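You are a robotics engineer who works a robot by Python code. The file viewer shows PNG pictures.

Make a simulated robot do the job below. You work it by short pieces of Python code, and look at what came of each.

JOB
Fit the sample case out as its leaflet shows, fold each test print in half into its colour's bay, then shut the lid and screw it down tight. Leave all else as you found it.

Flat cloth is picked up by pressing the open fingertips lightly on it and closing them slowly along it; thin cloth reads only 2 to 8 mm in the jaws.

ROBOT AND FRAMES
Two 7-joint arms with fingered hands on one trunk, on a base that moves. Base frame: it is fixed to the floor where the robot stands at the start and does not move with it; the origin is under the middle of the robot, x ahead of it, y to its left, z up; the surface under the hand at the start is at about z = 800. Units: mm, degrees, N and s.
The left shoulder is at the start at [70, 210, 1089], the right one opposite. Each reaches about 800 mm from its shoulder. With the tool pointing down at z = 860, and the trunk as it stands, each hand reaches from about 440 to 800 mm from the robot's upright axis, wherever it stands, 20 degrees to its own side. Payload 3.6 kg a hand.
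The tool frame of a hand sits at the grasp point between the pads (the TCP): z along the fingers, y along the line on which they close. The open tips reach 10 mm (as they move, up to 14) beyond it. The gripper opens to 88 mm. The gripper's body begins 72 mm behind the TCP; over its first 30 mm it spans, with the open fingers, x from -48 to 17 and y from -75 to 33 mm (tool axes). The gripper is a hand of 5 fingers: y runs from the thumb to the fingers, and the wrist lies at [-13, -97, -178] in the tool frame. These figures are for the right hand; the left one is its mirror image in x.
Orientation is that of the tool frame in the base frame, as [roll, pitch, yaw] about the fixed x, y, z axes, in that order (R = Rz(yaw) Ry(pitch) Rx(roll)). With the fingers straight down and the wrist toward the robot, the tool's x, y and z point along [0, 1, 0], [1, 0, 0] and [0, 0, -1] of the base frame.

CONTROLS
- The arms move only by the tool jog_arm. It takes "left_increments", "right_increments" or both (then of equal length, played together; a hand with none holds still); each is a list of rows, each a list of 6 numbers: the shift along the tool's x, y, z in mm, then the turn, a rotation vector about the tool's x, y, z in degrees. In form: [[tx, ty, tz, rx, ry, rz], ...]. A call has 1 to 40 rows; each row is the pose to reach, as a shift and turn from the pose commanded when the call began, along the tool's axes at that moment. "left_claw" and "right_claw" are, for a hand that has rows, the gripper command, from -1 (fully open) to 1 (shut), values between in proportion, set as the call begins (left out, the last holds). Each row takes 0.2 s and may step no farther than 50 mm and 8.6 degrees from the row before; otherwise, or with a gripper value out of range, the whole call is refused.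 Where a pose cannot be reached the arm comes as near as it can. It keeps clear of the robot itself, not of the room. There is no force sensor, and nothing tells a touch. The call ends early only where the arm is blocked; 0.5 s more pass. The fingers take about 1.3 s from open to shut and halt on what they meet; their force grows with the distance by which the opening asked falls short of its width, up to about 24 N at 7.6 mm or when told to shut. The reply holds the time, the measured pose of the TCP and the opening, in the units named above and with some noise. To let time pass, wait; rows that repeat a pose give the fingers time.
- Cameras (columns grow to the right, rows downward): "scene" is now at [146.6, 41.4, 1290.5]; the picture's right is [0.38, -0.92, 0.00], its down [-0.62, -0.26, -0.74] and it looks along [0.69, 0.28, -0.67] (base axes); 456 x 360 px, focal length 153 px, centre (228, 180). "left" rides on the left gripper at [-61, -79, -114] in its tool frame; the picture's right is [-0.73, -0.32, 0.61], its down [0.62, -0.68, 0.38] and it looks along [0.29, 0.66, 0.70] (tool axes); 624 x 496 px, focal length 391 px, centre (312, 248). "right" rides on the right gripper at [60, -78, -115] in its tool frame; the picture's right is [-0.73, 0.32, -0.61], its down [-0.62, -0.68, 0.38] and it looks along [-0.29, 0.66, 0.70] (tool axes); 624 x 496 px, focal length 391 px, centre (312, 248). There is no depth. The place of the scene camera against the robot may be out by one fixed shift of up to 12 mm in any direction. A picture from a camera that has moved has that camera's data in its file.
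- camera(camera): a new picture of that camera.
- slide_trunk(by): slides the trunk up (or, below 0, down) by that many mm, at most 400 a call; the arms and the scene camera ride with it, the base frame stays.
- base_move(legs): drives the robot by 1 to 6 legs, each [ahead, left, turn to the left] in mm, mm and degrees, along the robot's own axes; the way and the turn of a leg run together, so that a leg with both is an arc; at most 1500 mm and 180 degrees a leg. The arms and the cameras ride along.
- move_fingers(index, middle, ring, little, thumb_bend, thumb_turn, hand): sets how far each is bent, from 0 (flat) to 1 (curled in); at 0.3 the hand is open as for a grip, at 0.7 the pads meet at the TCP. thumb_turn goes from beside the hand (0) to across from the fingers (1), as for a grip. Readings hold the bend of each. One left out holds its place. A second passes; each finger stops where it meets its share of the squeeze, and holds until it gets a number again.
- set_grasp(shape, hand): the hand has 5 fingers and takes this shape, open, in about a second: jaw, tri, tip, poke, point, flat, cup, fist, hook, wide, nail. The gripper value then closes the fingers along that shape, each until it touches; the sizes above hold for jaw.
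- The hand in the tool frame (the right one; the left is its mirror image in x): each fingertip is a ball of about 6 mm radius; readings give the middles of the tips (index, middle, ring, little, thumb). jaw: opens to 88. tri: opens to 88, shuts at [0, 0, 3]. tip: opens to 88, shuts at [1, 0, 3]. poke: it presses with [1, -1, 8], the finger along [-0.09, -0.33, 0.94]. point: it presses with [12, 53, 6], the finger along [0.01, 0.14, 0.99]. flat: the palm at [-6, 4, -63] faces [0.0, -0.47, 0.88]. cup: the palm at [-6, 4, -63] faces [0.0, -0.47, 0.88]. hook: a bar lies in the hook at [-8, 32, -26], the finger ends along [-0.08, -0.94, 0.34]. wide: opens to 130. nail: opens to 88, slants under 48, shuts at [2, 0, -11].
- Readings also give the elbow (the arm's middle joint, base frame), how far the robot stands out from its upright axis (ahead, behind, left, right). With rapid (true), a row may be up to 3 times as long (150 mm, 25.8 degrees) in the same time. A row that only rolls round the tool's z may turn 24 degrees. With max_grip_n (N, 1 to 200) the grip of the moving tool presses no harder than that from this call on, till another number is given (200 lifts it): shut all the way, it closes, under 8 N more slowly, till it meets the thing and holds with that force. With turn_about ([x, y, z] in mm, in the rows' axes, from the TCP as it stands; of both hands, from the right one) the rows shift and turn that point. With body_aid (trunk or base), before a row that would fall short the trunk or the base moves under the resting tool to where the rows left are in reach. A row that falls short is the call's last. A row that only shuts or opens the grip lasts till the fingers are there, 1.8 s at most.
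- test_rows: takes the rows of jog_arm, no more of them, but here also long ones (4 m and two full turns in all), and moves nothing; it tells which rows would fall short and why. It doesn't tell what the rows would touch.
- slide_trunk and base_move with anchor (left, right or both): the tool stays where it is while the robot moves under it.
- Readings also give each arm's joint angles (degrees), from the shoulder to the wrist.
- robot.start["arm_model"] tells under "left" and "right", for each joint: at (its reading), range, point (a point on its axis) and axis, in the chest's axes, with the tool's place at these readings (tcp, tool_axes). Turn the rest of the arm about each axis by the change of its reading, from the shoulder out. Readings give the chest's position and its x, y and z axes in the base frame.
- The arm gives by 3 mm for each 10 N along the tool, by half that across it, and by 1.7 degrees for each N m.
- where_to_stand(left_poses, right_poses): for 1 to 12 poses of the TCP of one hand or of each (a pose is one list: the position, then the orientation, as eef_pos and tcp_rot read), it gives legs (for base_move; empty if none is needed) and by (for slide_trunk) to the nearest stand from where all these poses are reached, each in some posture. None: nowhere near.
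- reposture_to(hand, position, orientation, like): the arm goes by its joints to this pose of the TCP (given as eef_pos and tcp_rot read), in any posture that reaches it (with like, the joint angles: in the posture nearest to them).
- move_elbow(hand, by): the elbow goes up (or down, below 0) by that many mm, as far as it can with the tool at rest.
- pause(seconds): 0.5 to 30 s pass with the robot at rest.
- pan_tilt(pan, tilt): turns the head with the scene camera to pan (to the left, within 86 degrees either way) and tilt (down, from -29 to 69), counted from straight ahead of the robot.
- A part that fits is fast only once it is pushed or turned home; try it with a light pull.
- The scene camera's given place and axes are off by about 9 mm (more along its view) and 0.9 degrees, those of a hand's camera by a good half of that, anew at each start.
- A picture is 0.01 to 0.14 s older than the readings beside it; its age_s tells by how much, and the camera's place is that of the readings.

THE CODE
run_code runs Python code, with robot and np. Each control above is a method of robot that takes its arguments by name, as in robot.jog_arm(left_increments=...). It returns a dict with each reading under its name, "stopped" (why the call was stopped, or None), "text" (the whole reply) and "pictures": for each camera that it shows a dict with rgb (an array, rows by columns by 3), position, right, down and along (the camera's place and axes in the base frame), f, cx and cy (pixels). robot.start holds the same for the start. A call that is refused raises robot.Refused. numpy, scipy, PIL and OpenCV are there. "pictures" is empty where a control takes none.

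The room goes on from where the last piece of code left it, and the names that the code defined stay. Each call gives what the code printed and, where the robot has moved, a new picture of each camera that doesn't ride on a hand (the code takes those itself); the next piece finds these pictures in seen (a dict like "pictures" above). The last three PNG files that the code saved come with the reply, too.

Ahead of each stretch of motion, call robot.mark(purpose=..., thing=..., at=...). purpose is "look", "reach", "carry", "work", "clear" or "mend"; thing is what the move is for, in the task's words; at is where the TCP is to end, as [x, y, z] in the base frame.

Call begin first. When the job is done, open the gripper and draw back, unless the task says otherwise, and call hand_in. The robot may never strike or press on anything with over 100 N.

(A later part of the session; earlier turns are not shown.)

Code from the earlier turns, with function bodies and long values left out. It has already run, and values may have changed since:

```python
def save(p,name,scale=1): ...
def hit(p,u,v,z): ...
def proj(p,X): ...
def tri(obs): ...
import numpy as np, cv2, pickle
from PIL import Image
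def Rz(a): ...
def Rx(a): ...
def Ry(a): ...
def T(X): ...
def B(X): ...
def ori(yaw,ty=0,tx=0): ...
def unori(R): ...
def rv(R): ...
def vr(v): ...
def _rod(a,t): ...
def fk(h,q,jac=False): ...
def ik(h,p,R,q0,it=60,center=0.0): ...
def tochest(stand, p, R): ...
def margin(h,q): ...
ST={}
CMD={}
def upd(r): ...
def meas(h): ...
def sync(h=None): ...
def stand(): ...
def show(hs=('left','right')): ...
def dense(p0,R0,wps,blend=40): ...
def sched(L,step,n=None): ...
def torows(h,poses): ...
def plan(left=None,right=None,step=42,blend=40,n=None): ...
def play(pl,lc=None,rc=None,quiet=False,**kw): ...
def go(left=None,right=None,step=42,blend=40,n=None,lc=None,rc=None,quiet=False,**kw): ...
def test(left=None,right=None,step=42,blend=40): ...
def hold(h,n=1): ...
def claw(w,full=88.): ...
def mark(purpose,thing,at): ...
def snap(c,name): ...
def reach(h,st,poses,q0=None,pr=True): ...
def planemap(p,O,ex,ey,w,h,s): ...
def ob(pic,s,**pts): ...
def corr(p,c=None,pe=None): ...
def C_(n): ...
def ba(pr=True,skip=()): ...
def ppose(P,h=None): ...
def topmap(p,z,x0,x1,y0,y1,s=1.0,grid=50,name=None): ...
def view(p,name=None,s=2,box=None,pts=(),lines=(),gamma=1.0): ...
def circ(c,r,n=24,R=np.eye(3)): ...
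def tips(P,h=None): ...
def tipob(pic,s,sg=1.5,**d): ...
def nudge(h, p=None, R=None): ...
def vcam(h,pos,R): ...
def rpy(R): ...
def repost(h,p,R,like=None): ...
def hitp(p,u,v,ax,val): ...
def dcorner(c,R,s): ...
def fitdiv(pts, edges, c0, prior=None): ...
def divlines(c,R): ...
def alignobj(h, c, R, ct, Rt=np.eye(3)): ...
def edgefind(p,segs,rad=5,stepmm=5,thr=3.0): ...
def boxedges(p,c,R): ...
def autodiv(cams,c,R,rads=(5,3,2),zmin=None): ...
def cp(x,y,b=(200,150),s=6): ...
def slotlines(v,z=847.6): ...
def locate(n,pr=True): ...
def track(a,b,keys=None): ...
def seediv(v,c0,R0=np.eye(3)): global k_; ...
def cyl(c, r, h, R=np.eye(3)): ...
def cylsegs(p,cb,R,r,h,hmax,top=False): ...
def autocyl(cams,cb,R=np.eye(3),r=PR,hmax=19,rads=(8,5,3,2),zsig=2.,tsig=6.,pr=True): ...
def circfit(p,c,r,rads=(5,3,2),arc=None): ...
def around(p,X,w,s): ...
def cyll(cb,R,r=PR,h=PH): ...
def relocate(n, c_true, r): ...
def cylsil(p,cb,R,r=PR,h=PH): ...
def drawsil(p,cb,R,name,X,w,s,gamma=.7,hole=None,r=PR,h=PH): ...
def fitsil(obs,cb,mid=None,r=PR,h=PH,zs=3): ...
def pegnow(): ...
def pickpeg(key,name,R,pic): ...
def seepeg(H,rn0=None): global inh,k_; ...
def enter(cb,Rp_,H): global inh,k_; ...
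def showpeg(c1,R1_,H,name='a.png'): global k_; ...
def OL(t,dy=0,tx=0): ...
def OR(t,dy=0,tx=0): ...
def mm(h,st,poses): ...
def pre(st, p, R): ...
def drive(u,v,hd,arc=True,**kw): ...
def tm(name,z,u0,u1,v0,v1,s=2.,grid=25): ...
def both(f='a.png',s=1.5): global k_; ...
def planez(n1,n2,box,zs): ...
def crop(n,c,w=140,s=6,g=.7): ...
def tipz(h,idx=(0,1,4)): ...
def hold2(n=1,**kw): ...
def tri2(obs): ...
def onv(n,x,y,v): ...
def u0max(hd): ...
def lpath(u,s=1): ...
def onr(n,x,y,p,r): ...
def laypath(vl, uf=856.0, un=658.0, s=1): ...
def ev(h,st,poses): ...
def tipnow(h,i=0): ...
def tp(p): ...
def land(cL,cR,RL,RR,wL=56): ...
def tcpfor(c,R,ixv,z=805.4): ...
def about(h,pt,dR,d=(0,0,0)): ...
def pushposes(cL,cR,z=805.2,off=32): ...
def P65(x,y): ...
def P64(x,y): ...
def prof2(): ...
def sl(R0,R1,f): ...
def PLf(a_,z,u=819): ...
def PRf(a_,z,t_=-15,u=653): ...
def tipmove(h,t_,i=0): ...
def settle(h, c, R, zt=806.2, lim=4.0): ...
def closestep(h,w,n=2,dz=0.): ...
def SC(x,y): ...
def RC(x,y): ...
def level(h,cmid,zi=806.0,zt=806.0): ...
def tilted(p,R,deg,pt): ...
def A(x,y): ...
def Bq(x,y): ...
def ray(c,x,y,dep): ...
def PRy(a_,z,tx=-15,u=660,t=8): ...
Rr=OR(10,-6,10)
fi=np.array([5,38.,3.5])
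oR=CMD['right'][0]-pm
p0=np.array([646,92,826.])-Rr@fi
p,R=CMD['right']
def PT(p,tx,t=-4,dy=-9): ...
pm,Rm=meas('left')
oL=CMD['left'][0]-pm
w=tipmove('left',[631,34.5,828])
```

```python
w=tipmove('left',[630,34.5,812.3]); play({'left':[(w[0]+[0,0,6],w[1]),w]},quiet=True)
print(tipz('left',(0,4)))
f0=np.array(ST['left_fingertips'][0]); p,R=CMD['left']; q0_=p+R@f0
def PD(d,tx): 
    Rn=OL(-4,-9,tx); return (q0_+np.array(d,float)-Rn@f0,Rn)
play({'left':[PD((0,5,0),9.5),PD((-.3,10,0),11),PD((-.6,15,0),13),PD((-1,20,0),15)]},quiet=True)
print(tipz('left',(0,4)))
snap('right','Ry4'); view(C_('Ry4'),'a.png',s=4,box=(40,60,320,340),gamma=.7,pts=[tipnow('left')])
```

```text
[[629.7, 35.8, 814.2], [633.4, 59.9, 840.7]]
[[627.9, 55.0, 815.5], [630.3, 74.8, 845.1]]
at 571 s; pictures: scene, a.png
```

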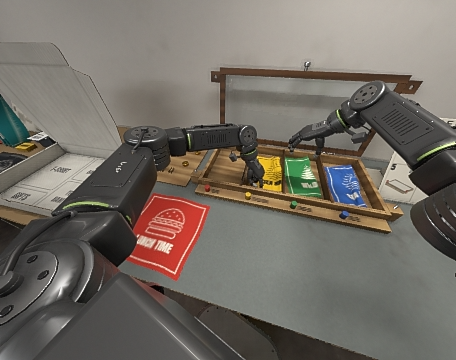

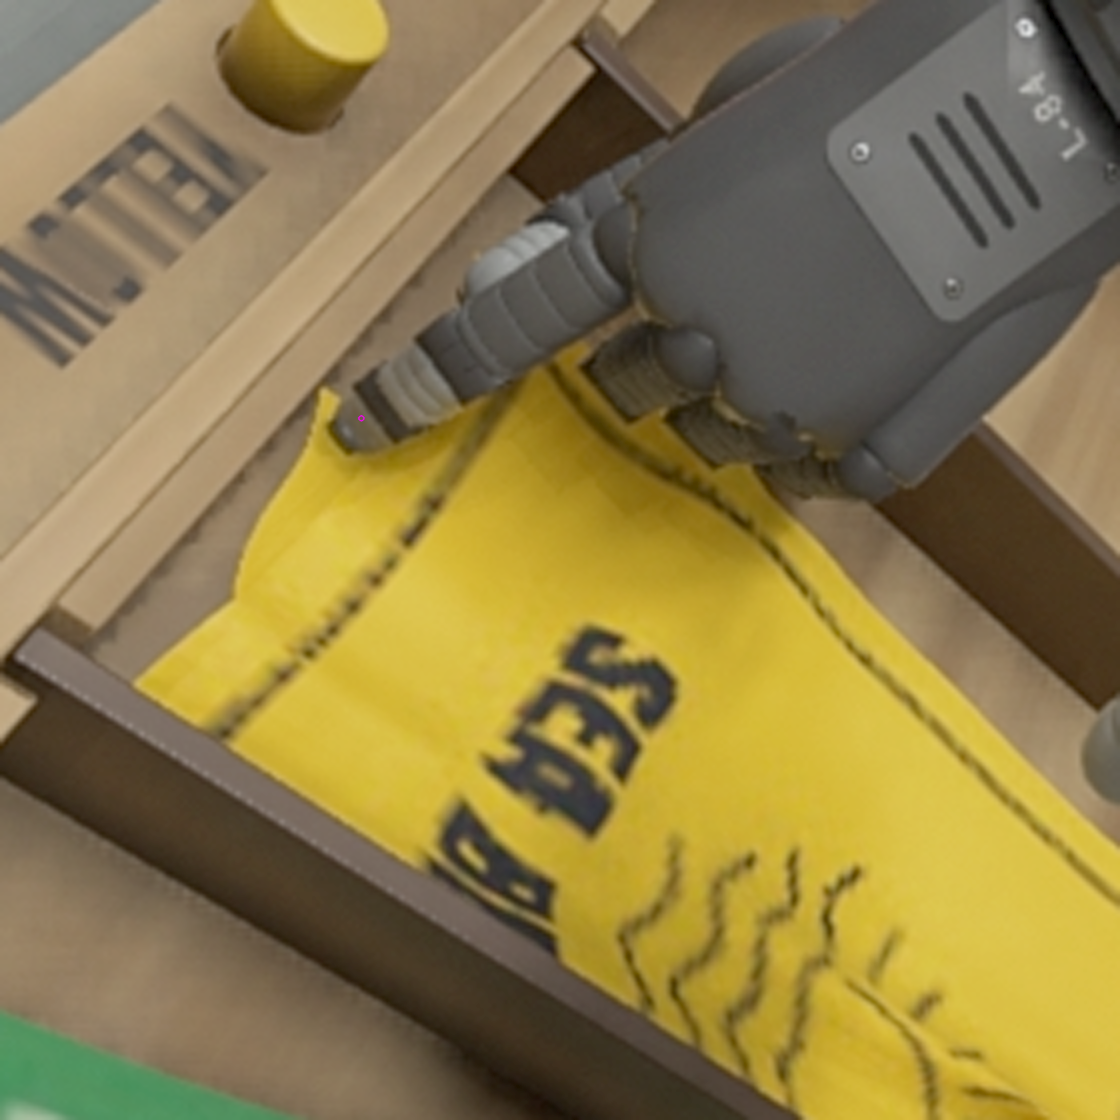

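```python
Image.fromarray((255*(np.hstack([tm('Ry2',810,600,780,-20,150,s=5),tm('Ry4',810,600,780,-20,150,s=5)])/255.)**1.0).astype(np.uint8)).save('b.png')
view(C_('Ry4'),'a.png',s=10,box=(85,130,175,230),gamma=1.3)
```

```text
at 571 s; pictures: b.png, a.png
```

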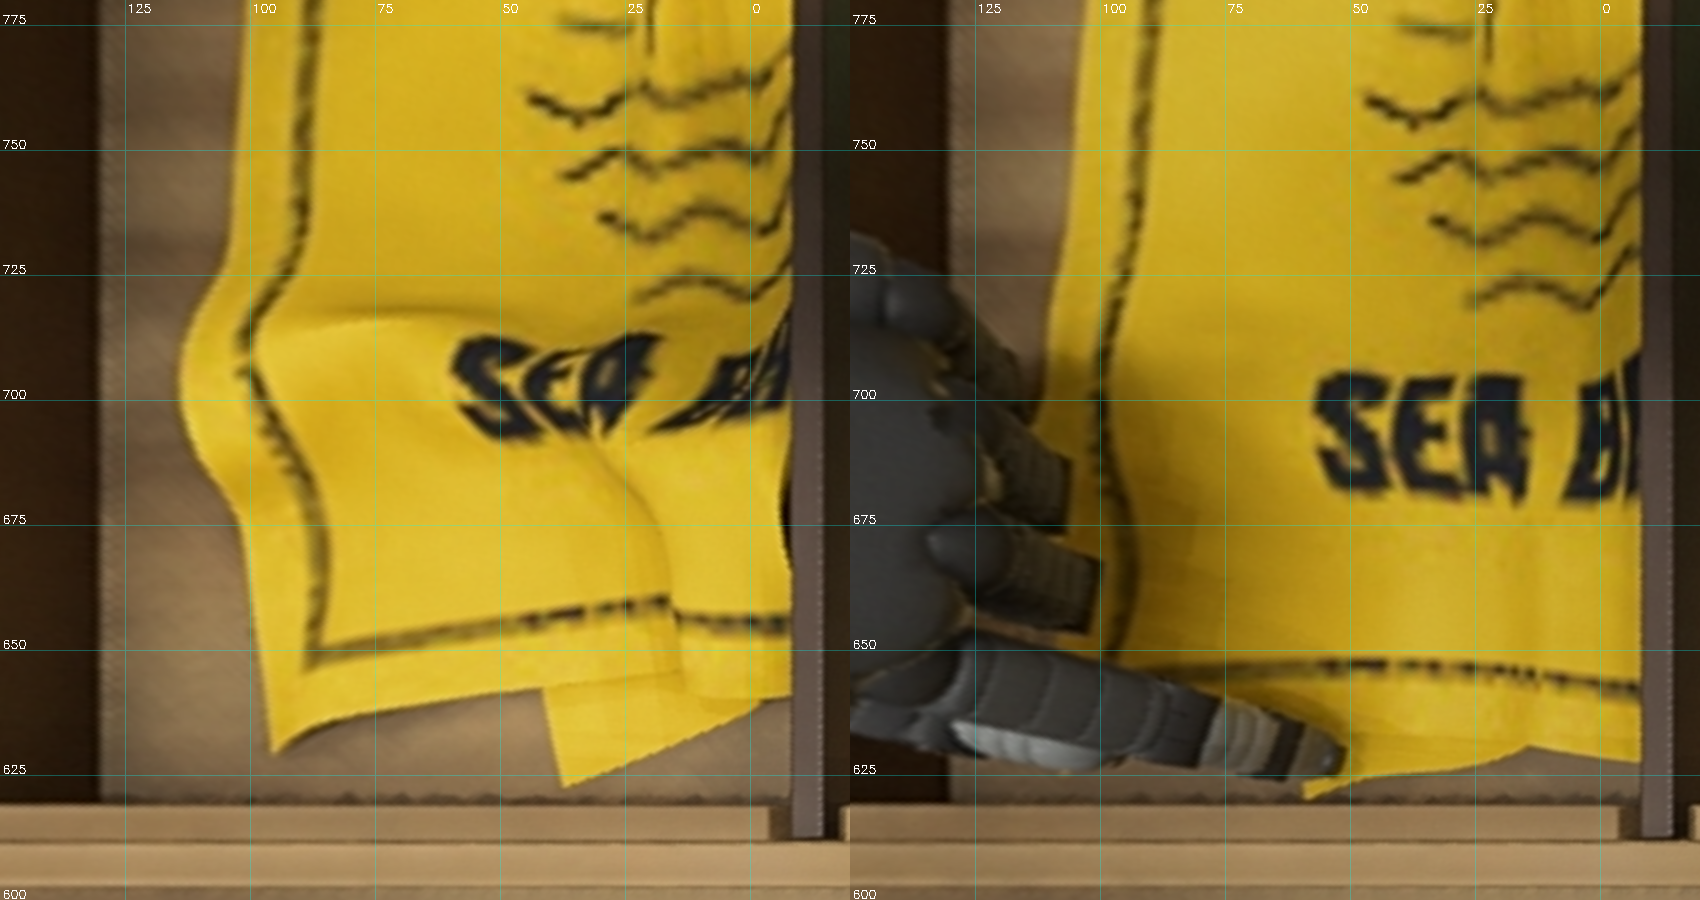

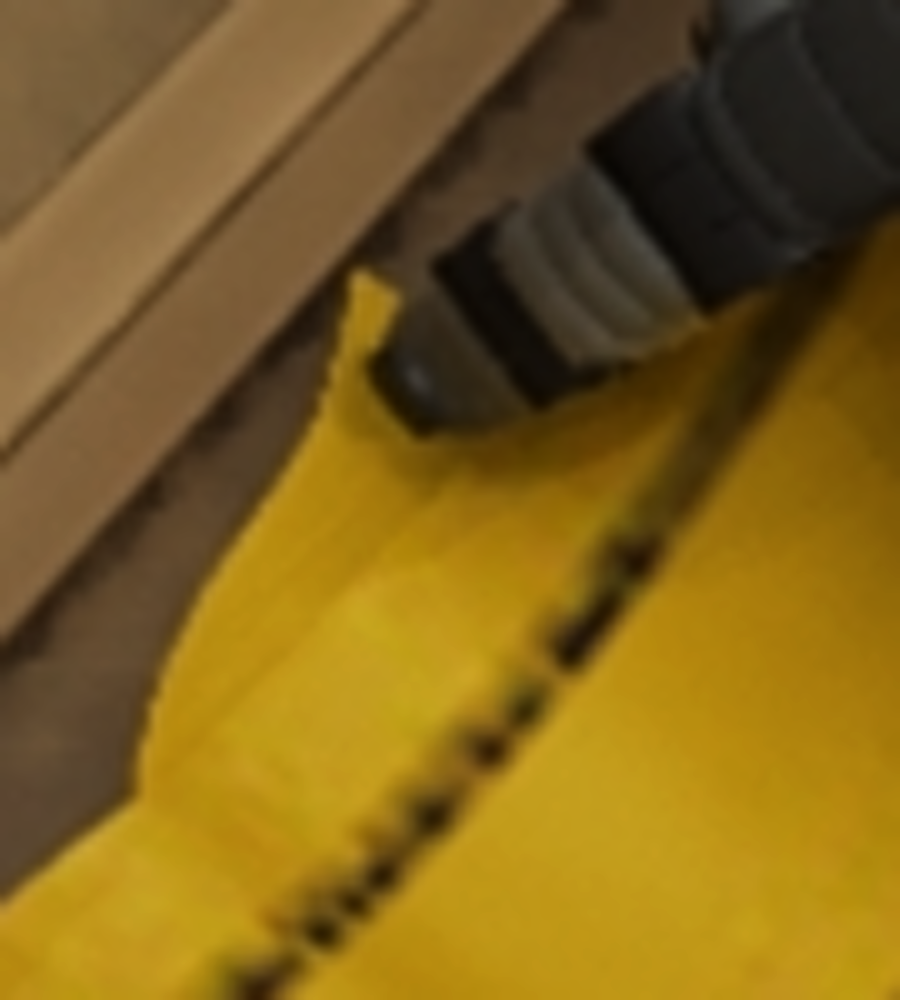

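```python
play({'left':[PD((-1,26,-.6),17.5),PD((-1,32,-1),20.5),PD((-1,38,-1.3),23.5),PD((-1,44,-1.5),27),PD((-1,49,-1.6),30)]},quiet=True)
print(tipz('left',(0,4))); show(('left',))
snap('right','Ry5'); view(C_('Ry5'),'a.png',s=4,box=(40,60,320,340),gamma=.7,pts=[tipnow('left')])
Image.fromarray(np.hstack([tm('Ry4',810,600,780,-20,150,s=5),tm('Ry5',810,600,780,-20,150,s=5)])).save('b.png')
```

```text
[[627.5, 85.7, 815.3], [629.3, 95.6, 848.9]]
left [648.6 126.9 840.1] [-99.2  -5.   29.4] w 80.6 dcmd [-5.4  6.6  3.7] [-0.4  1.1 -0.2] q [96, 36, -109, 76, 108, -74, -47] elb [ 486.  332. 1109.]
t 572.5 stand [  67.9   66.6  -15.7 1090. ] stopped None
at 572 s; pictures: scene, a.png, b.png
```

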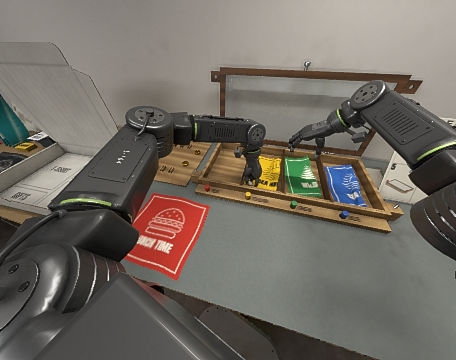

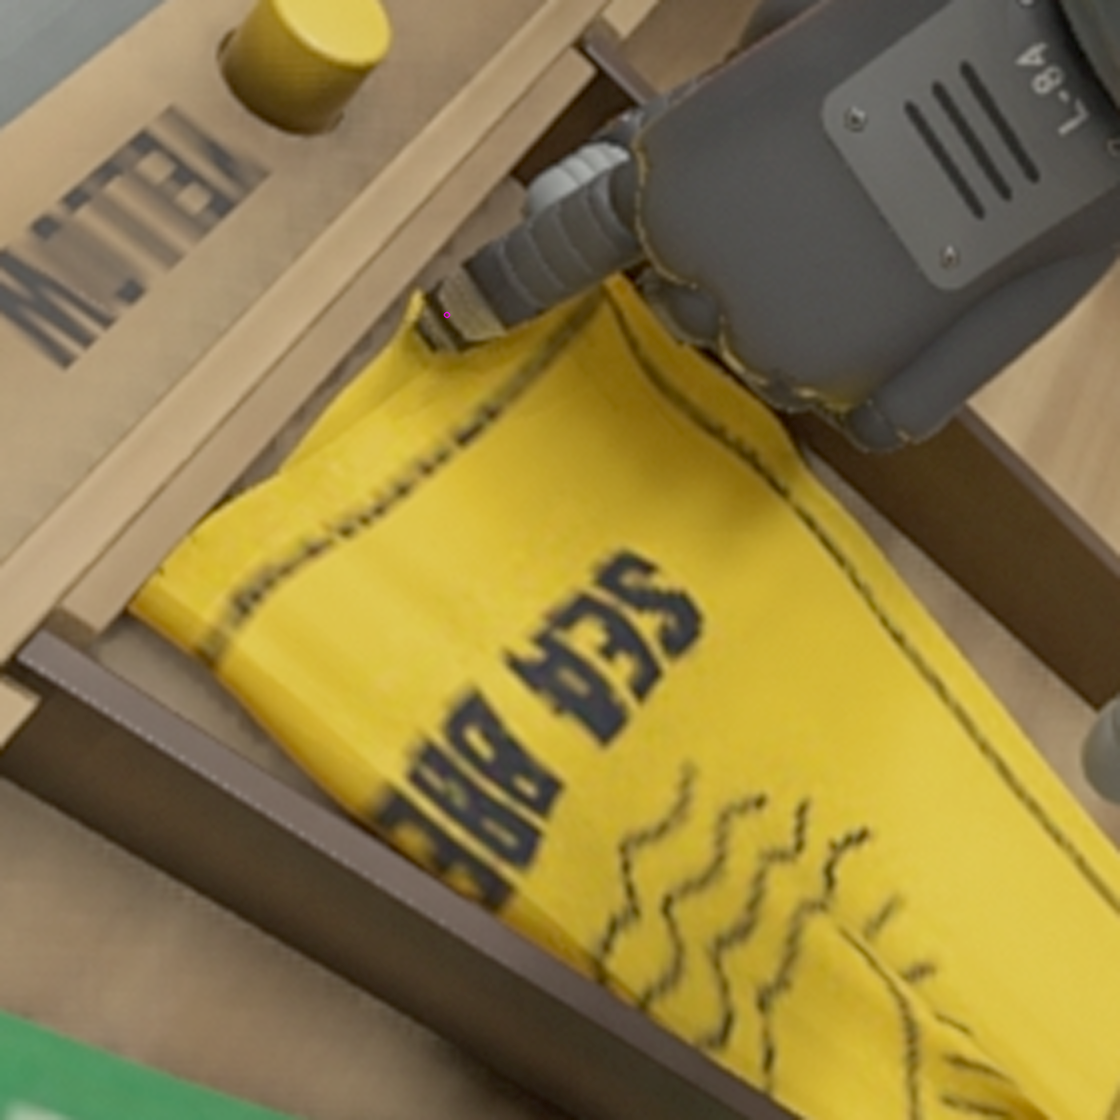

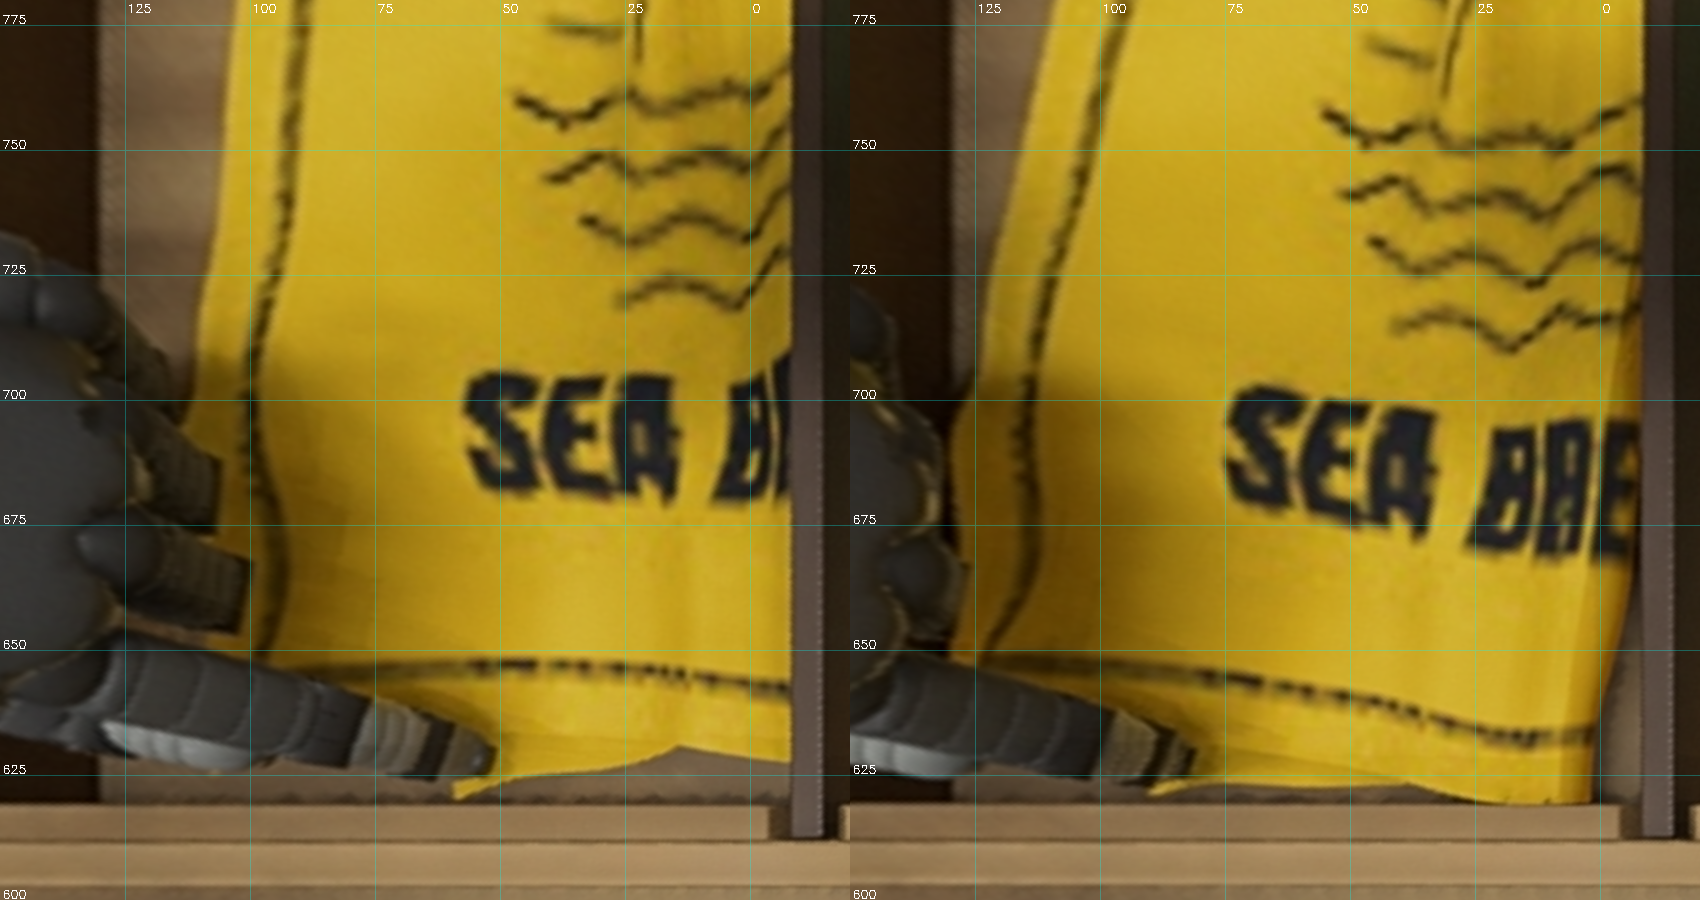

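```python
mark('clear','yellow print',[720,270,960])
p,R=CMD['left']
pm,Rm=meas('right'); oR=CMD['right'][0]-pm
go(left=[(p+[2,-1,22],R),(p+[12,8,62],sl(R,OL(8,0,5),.2)),(np.array([720,270,960.])+oL,OL(12,0,0))],step=36,quiet=True)
snap('right','Ry6'); snap('left','Ly6'); snap('scene','Sy6')
view(C_('Ry6'),'a.png',s=4,box=(40,40,320,340),gamma=.7)
a_=np.hstack([tm('Ry6',810,600,900,-30,150,s=3.),tm('Ly6',810,600,900,-30,150,s=3.),tm('Lc112',810,600,900,-30,150,s=3.)]).astype(float)
Image.fromarray(a_.astype(np.uint8)).save('b.png')
```

```text
at 574 s; pictures: scene, a.png, b.png
```

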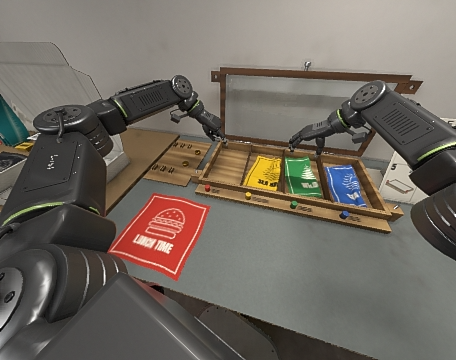

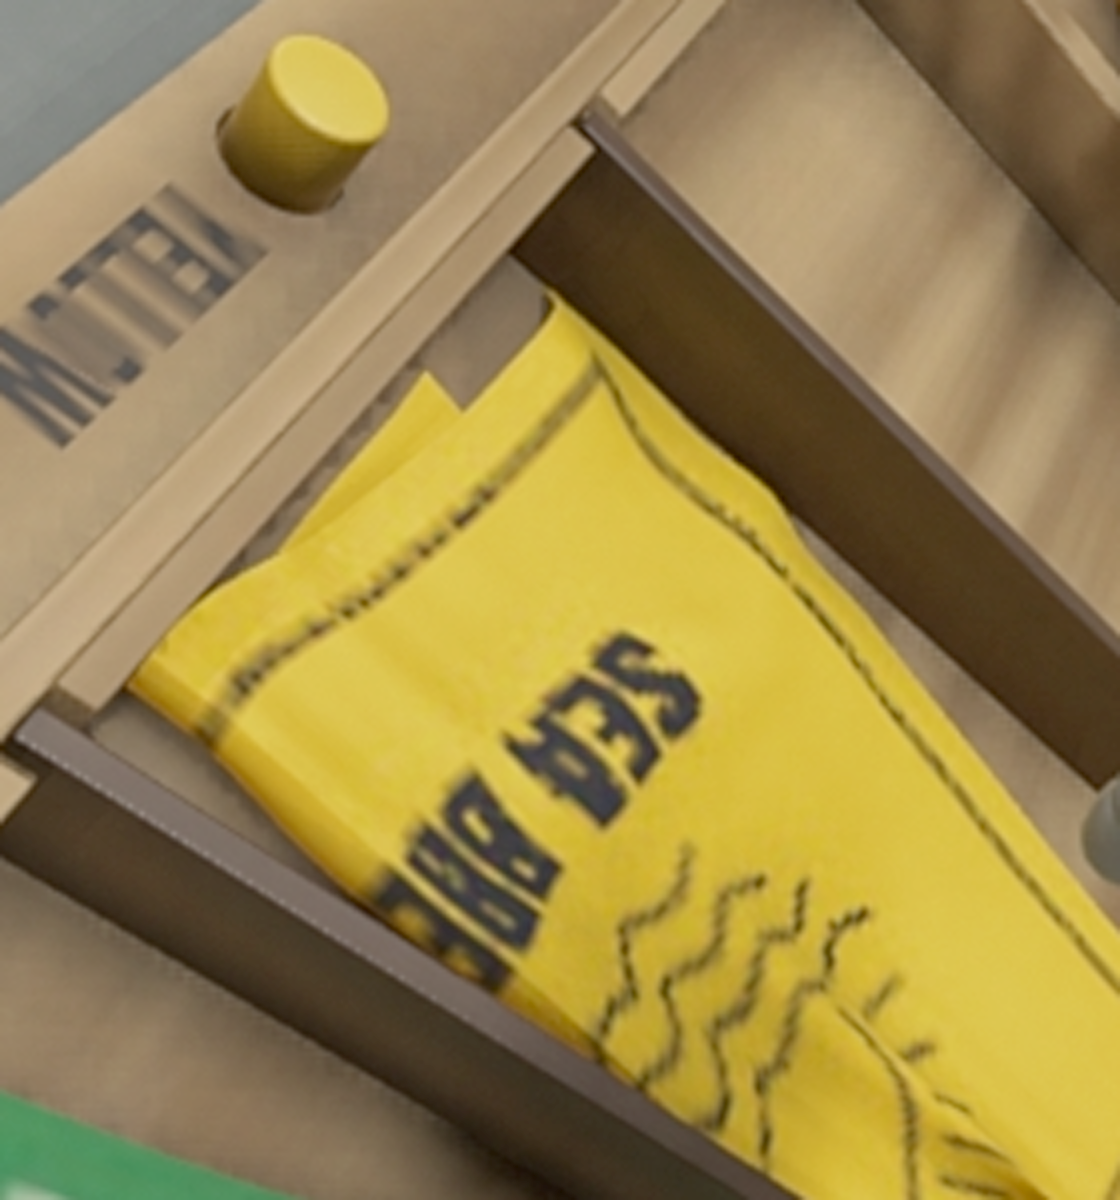

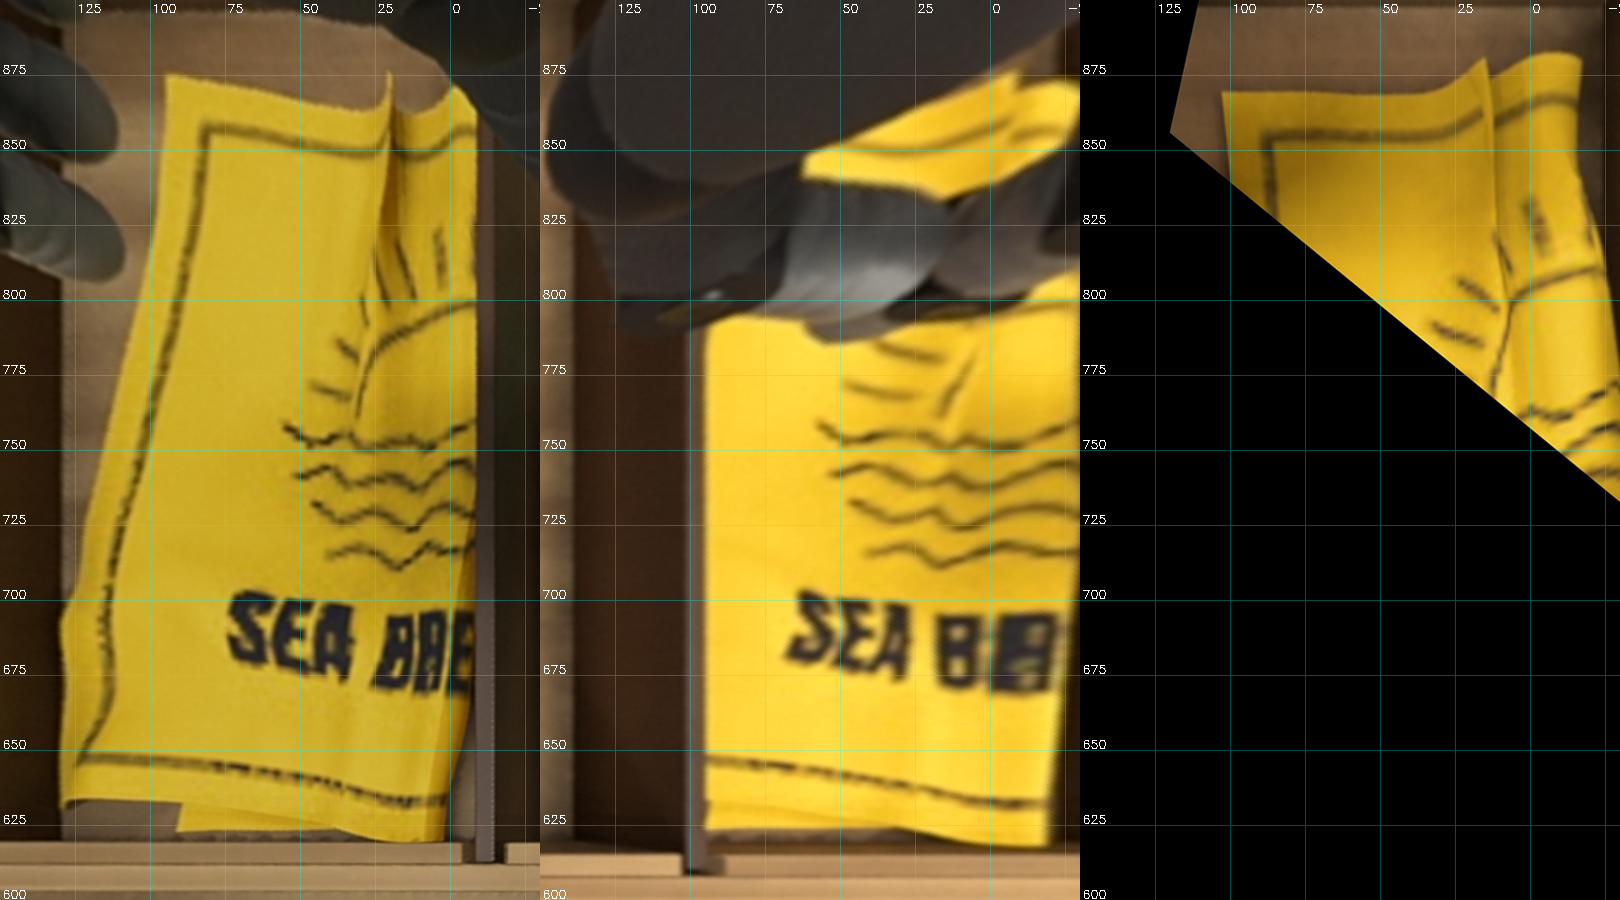

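```python
def PTr(p,tx=8,t=8,dy=-6):
    R=OR(t,dy,tx); return (np.array(p,float)-R@np.array([12,55,-1.])+oR,R)
mark('mend','yellow print upper near corner',PTr((658,88,814))[0]-oR)
go(right=[PTr((660,112,890))],step=36,quiet=True)
upd(robot.set_grasp(shape='point',hand='right'))
w=tipmove('right',[657,117,826]); go(right=[w],step=22,quiet=True)
print(tipz('right',(0,1,4)))
w=tipmove('right',[656,118,812.5]); play({'right':[(w[0]+[0,0,5],w[1]),w]},quiet=True)
print(tipz('right',(0,1,4)))
snap('left','Ly7'); snap('right','Ry7')
view(C_('Ry7'),'a.png',s=2,gamma=.7,pts=[tipnow('right')]); view(C_('Ly7'),'b.png',s=2,gamma=.8,pts=[tipnow('right')])
```

```text
[[653.1, 113.8, 824.8], [660.1, 61.1, 883.2], [644.5, 91.0, 849.2]]
[[654.9, 117.6, 813.2], [661.9, 63.9, 870.9], [646.4, 94.0, 837.0]]
at 581 s; pictures: scene, a.png, b.png
```

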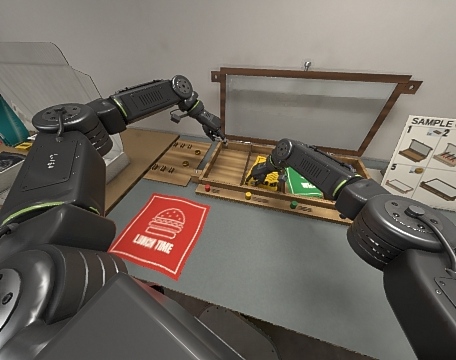

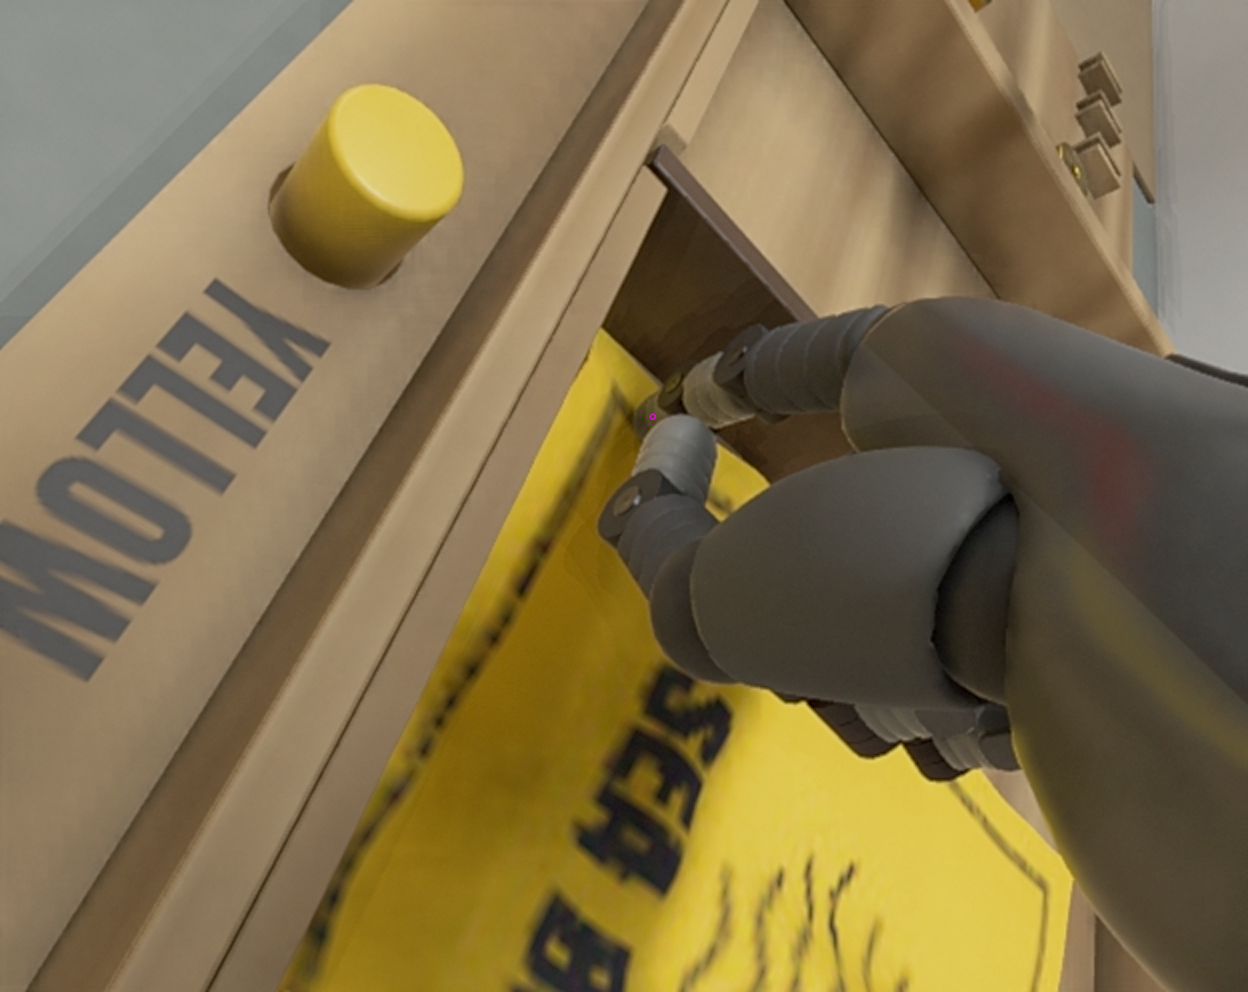

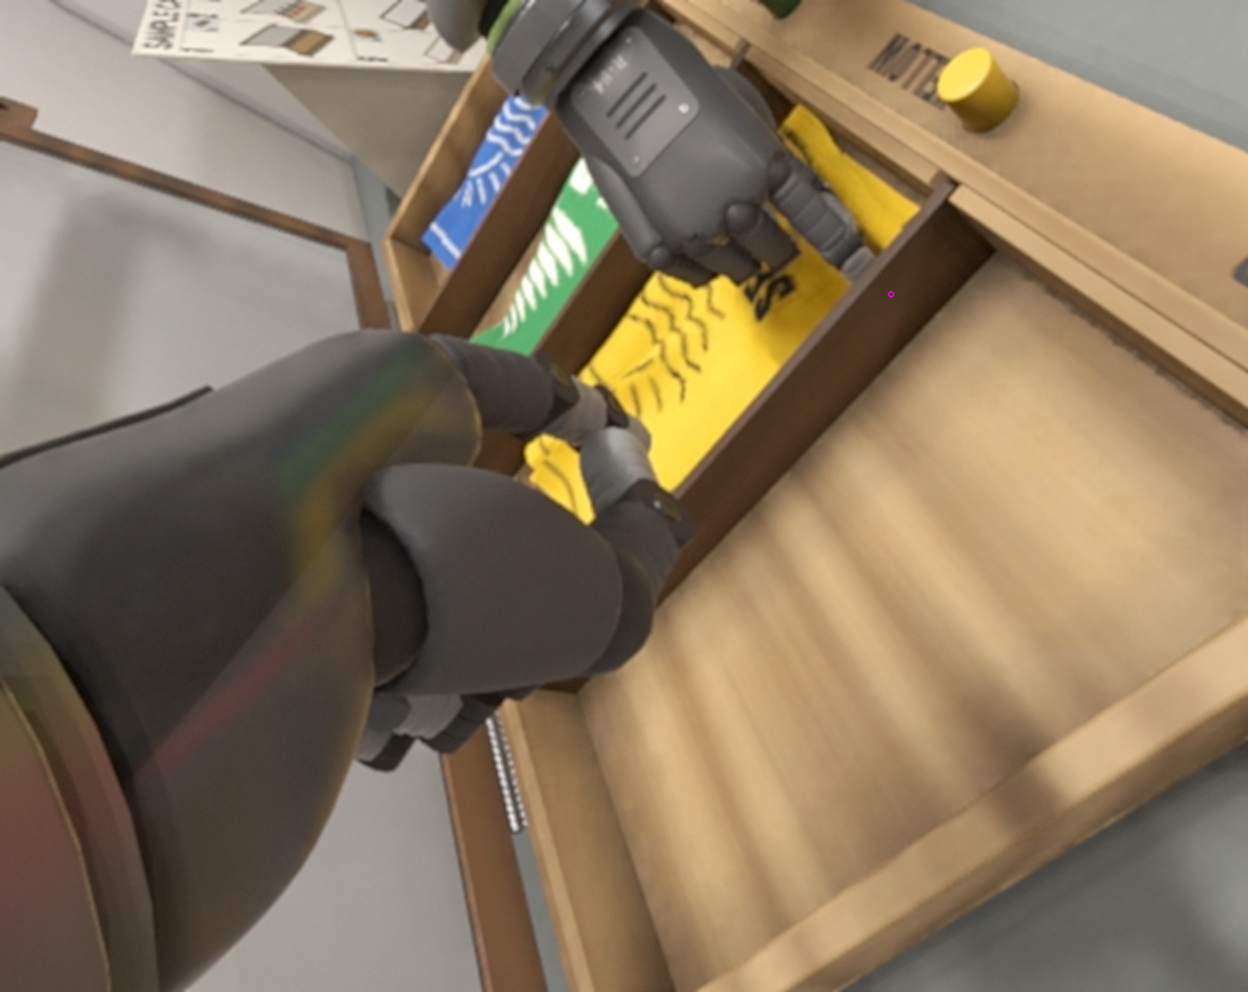

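```python
p,R=CMD['right']
play({'right':[(p+[0,0,-1.5],R)]+[(p+np.array([-2*f,-31*f,-1.5]),R) for f in (.17,.34,.5,.67,.84,1)]},quiet=True); print(tipz('right',(0,4)))
snap('right','Ry8')
p,R=CMD['right']
mark('clear','yellow print',[690,20,945])
go(right=[(p+[0,0,22],R),(p+[8,-3,62],R),(np.array([695,15,945.])+oR,OR(9,-5,2))],step=30,quiet=True)
snap('right','Ry9'); snap('left','Ly9')
view(C_('Ry9'),'a.png',s=2,gamma=.8)
Image.fromarray(np.hstack([tm('Ry6',810,600,900,-30,150,s=3.),tm('Ry9',810,600,900,-30,150,s=3.),tm('Ly9',810,600,900,-30,150,s=3.)])).save('b.png')
```

```text
[[653.8, 88.5, 813.0], [644.6, 65.3, 837.2]]
at 585 s; pictures: scene, a.png, b.png
```

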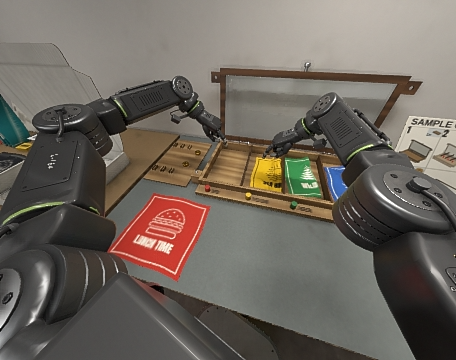

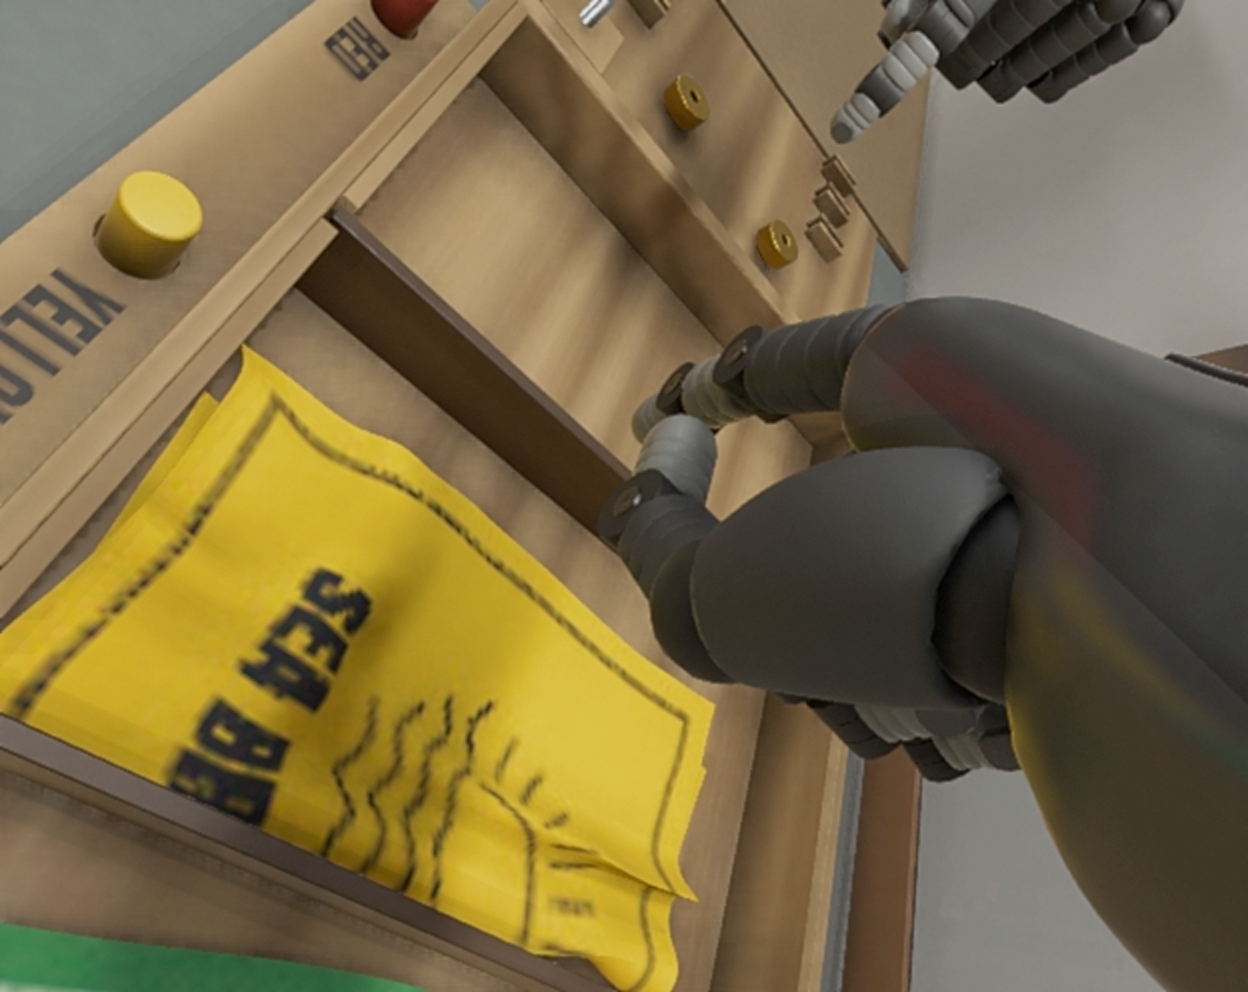

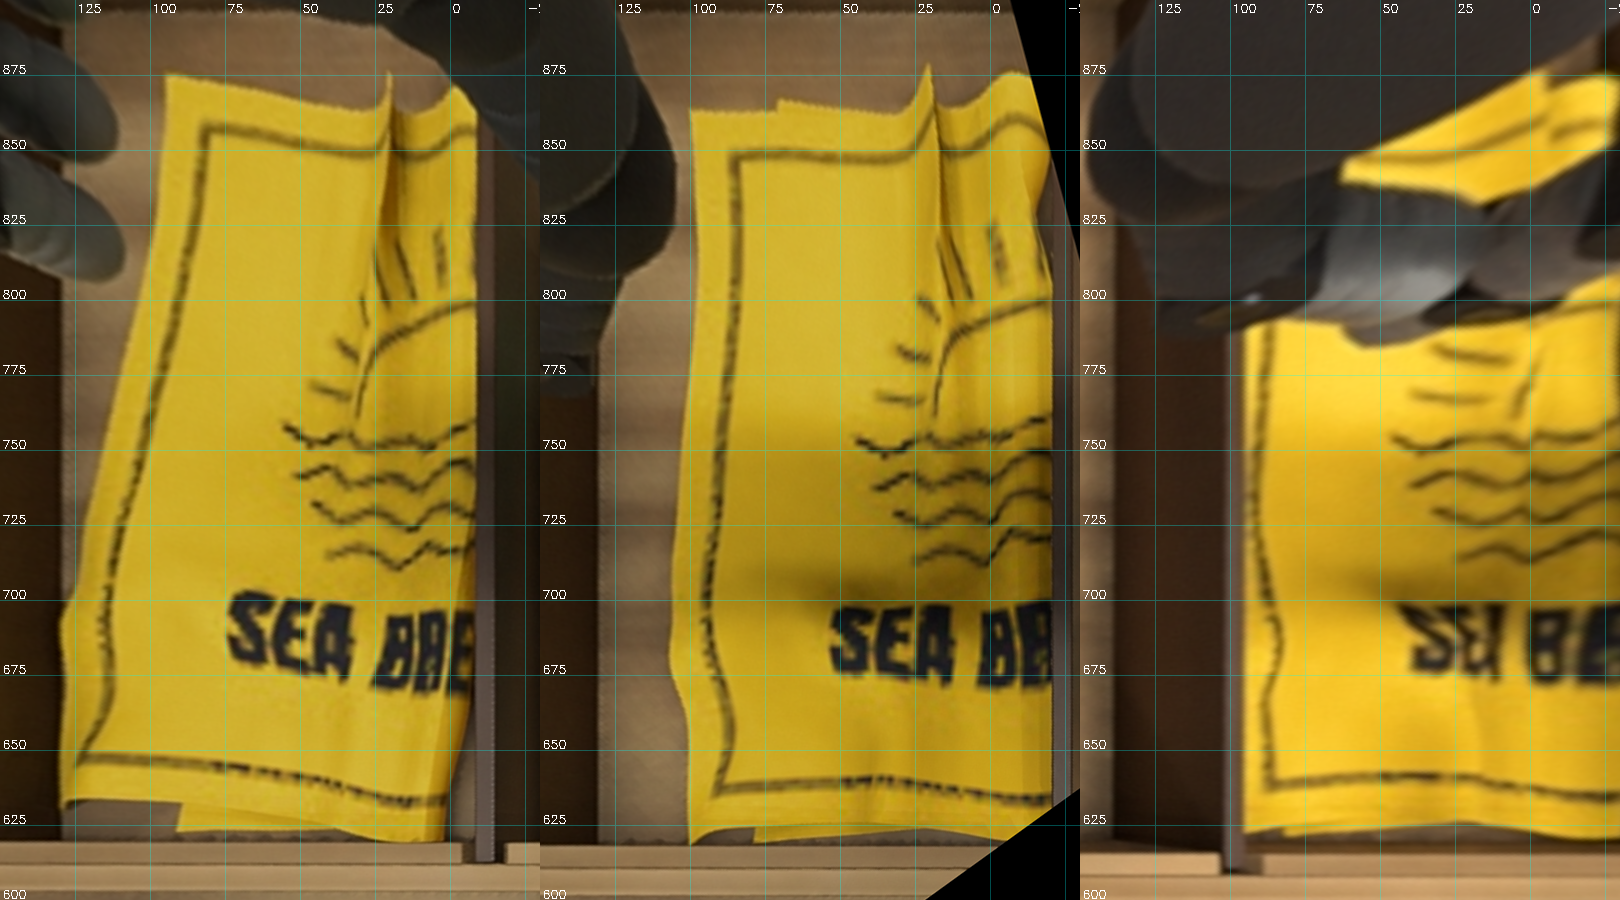

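```python
pm,Rm=meas('right'); oR=CMD['right'][0]-pm
for t,dy in [(20,-10),(24,-14),(16,-20)]:
    _=reach('right',tuple(stand()),[(PTr(p,8,t,dy)[0]-oR,PTr(p,8,t,dy)[1]) for p in [(765,96,813),(765,76,813)]])
show(('right',))
```

```text
[764.  41. 823.] [ 80. -20.   8.] q [78, -22, -87, 3, 106, -54, -81] e 70.7 4.2 m 1 elb [ 374.  -92. 1039.]
   [764.  21. 823.] [ 80. -20.   8.] q [78, -22, -81, 4, 101, -55, -82] e 56.4 2.6 m 1 elb [ 375.  -92. 1042.]
   [760.  41. 824.] [ 76. -24.   8.] q [79, -15, -92, 25, 96, -45, -61] e 31.1 1.4 m 8 elb [ 380. -126. 1037.]
   [760.  21. 824.] [ 76. -24.   8.] q [78, -15, -86, 25, 92, -46, -63] e 24.7 1.0 m 8 elb [ 380. -130. 1035.]
   [755.  41. 823.] [ 70. -16.   8.] q [79, -22, -89, 4, 103, -54, -67] e 74.4 5.0 m 1 elb [ 375.  -92. 1040.]
   [755.  21. 823.] [ 70. -16.   8.] q [79, -22, -83, 4, 98, -54, -69] e 57.1 3.3 m 1 elb [ 375.  -92. 1044.]
right [695.6  12.8 946.3] [84.3 -8.3  2.1] w 0.0 dcmd [ 4.9 -1.  -5.8] [-0.   0.7 -0.7] q [94, -22, -88, 4, 122, -77, -80] elb [ 380.  -97. 1112.]
t 584.7 stand [  69.6   66.9  -15.7 1092.4] stopped None
at 585 s; pictures: none, as the robot has not moved
```

```python
RK=ori(-15,20,-3); fl=np.array([-12.2,56.2,-1.1])
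pm,Rm=meas('left'); oL=CMD['left'][0]-pm
_=reach('left',tuple(stand()),[(np.array(p)-RK@fl,RK) for p in [(765,96,850),(765,96,813),(765,76,813)]])
mark('mend','yellow print upper hem',np.array([765,76,813])-RK@fl)
go(left=[(np.array([712,200,930.])+oL,ori(-55,16,-2)),(np.array([765,98,872.])-RK@fl+oL,RK)],right=[(np.array([600,-15,935.])+oR,OR(8,-2,0)),(np.array([505,-25,905.])+oR,OR(6,0,-1))],step=36,quiet=True)
w=tipmove('left',[765,96,830]); go(left=[w],step=18,quiet=True)
print(tipz('left',(0,1,2,3,4))); show()
snap('left','Ly10'); snap('scene','Sy10')
view(C_('Ly10'),'a.png',s=2,gamma=.8,pts=[tipnow('left'),(765,96,809)]); view(C_('Sy10'),'b.png',s=10,box=(220,125,300,215),pts=[tipnow('left')])
```

```text
[714. 123. 850.] [-15.  20.  -3.] q [93, 42, -108, 97, 44, -70, 64] e 0.0 0.0 m 11 elb [ 479.  359. 1099.]
   [714. 123. 813.] [-15.  20.  -3.] q [85, 41, -104, 95, 39, -69, 64] e 0.0 0.0 m 12 elb [ 479.  357. 1067.]
   [714. 103. 813.] [-15.  20.  -3.] q [86, 38, -105, 93, 39, -70, 65] e 0.0 0.0 m 11 elb [ 485.  340. 1067.]
[[614.3, 133.1, 851.2], [608.3, 188.6, 899.2], [620.4, 191.6, 907.4], [628.8, 192.5, 912.9], [594.2, 154.8, 872.0]]
left [611.7 181.5 851.7] [-85.6  12.3  -1.5] w 80.5 dcmd [-158.6  174.9  104. ] [ -4.1   7.3 -70.1] q [99, 71, -113, 109, 106, -38, -47] elb [ 382.  486. 1100.]
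right [692.4  13.9 944.6] [84.4 -8.1  2.2] w 0.0 dcmd [192.3  37.9  33.8] [-3.3 -1.9 -6. ] q [94, -23, -88, 0, 122, -78, -82] elb [ 376.  -84. 1110.]
t 588.3 stand [  67.    68.3  -15.7 1092.8] stopped None
at 588 s; pictures: scene, a.png, b.png
```

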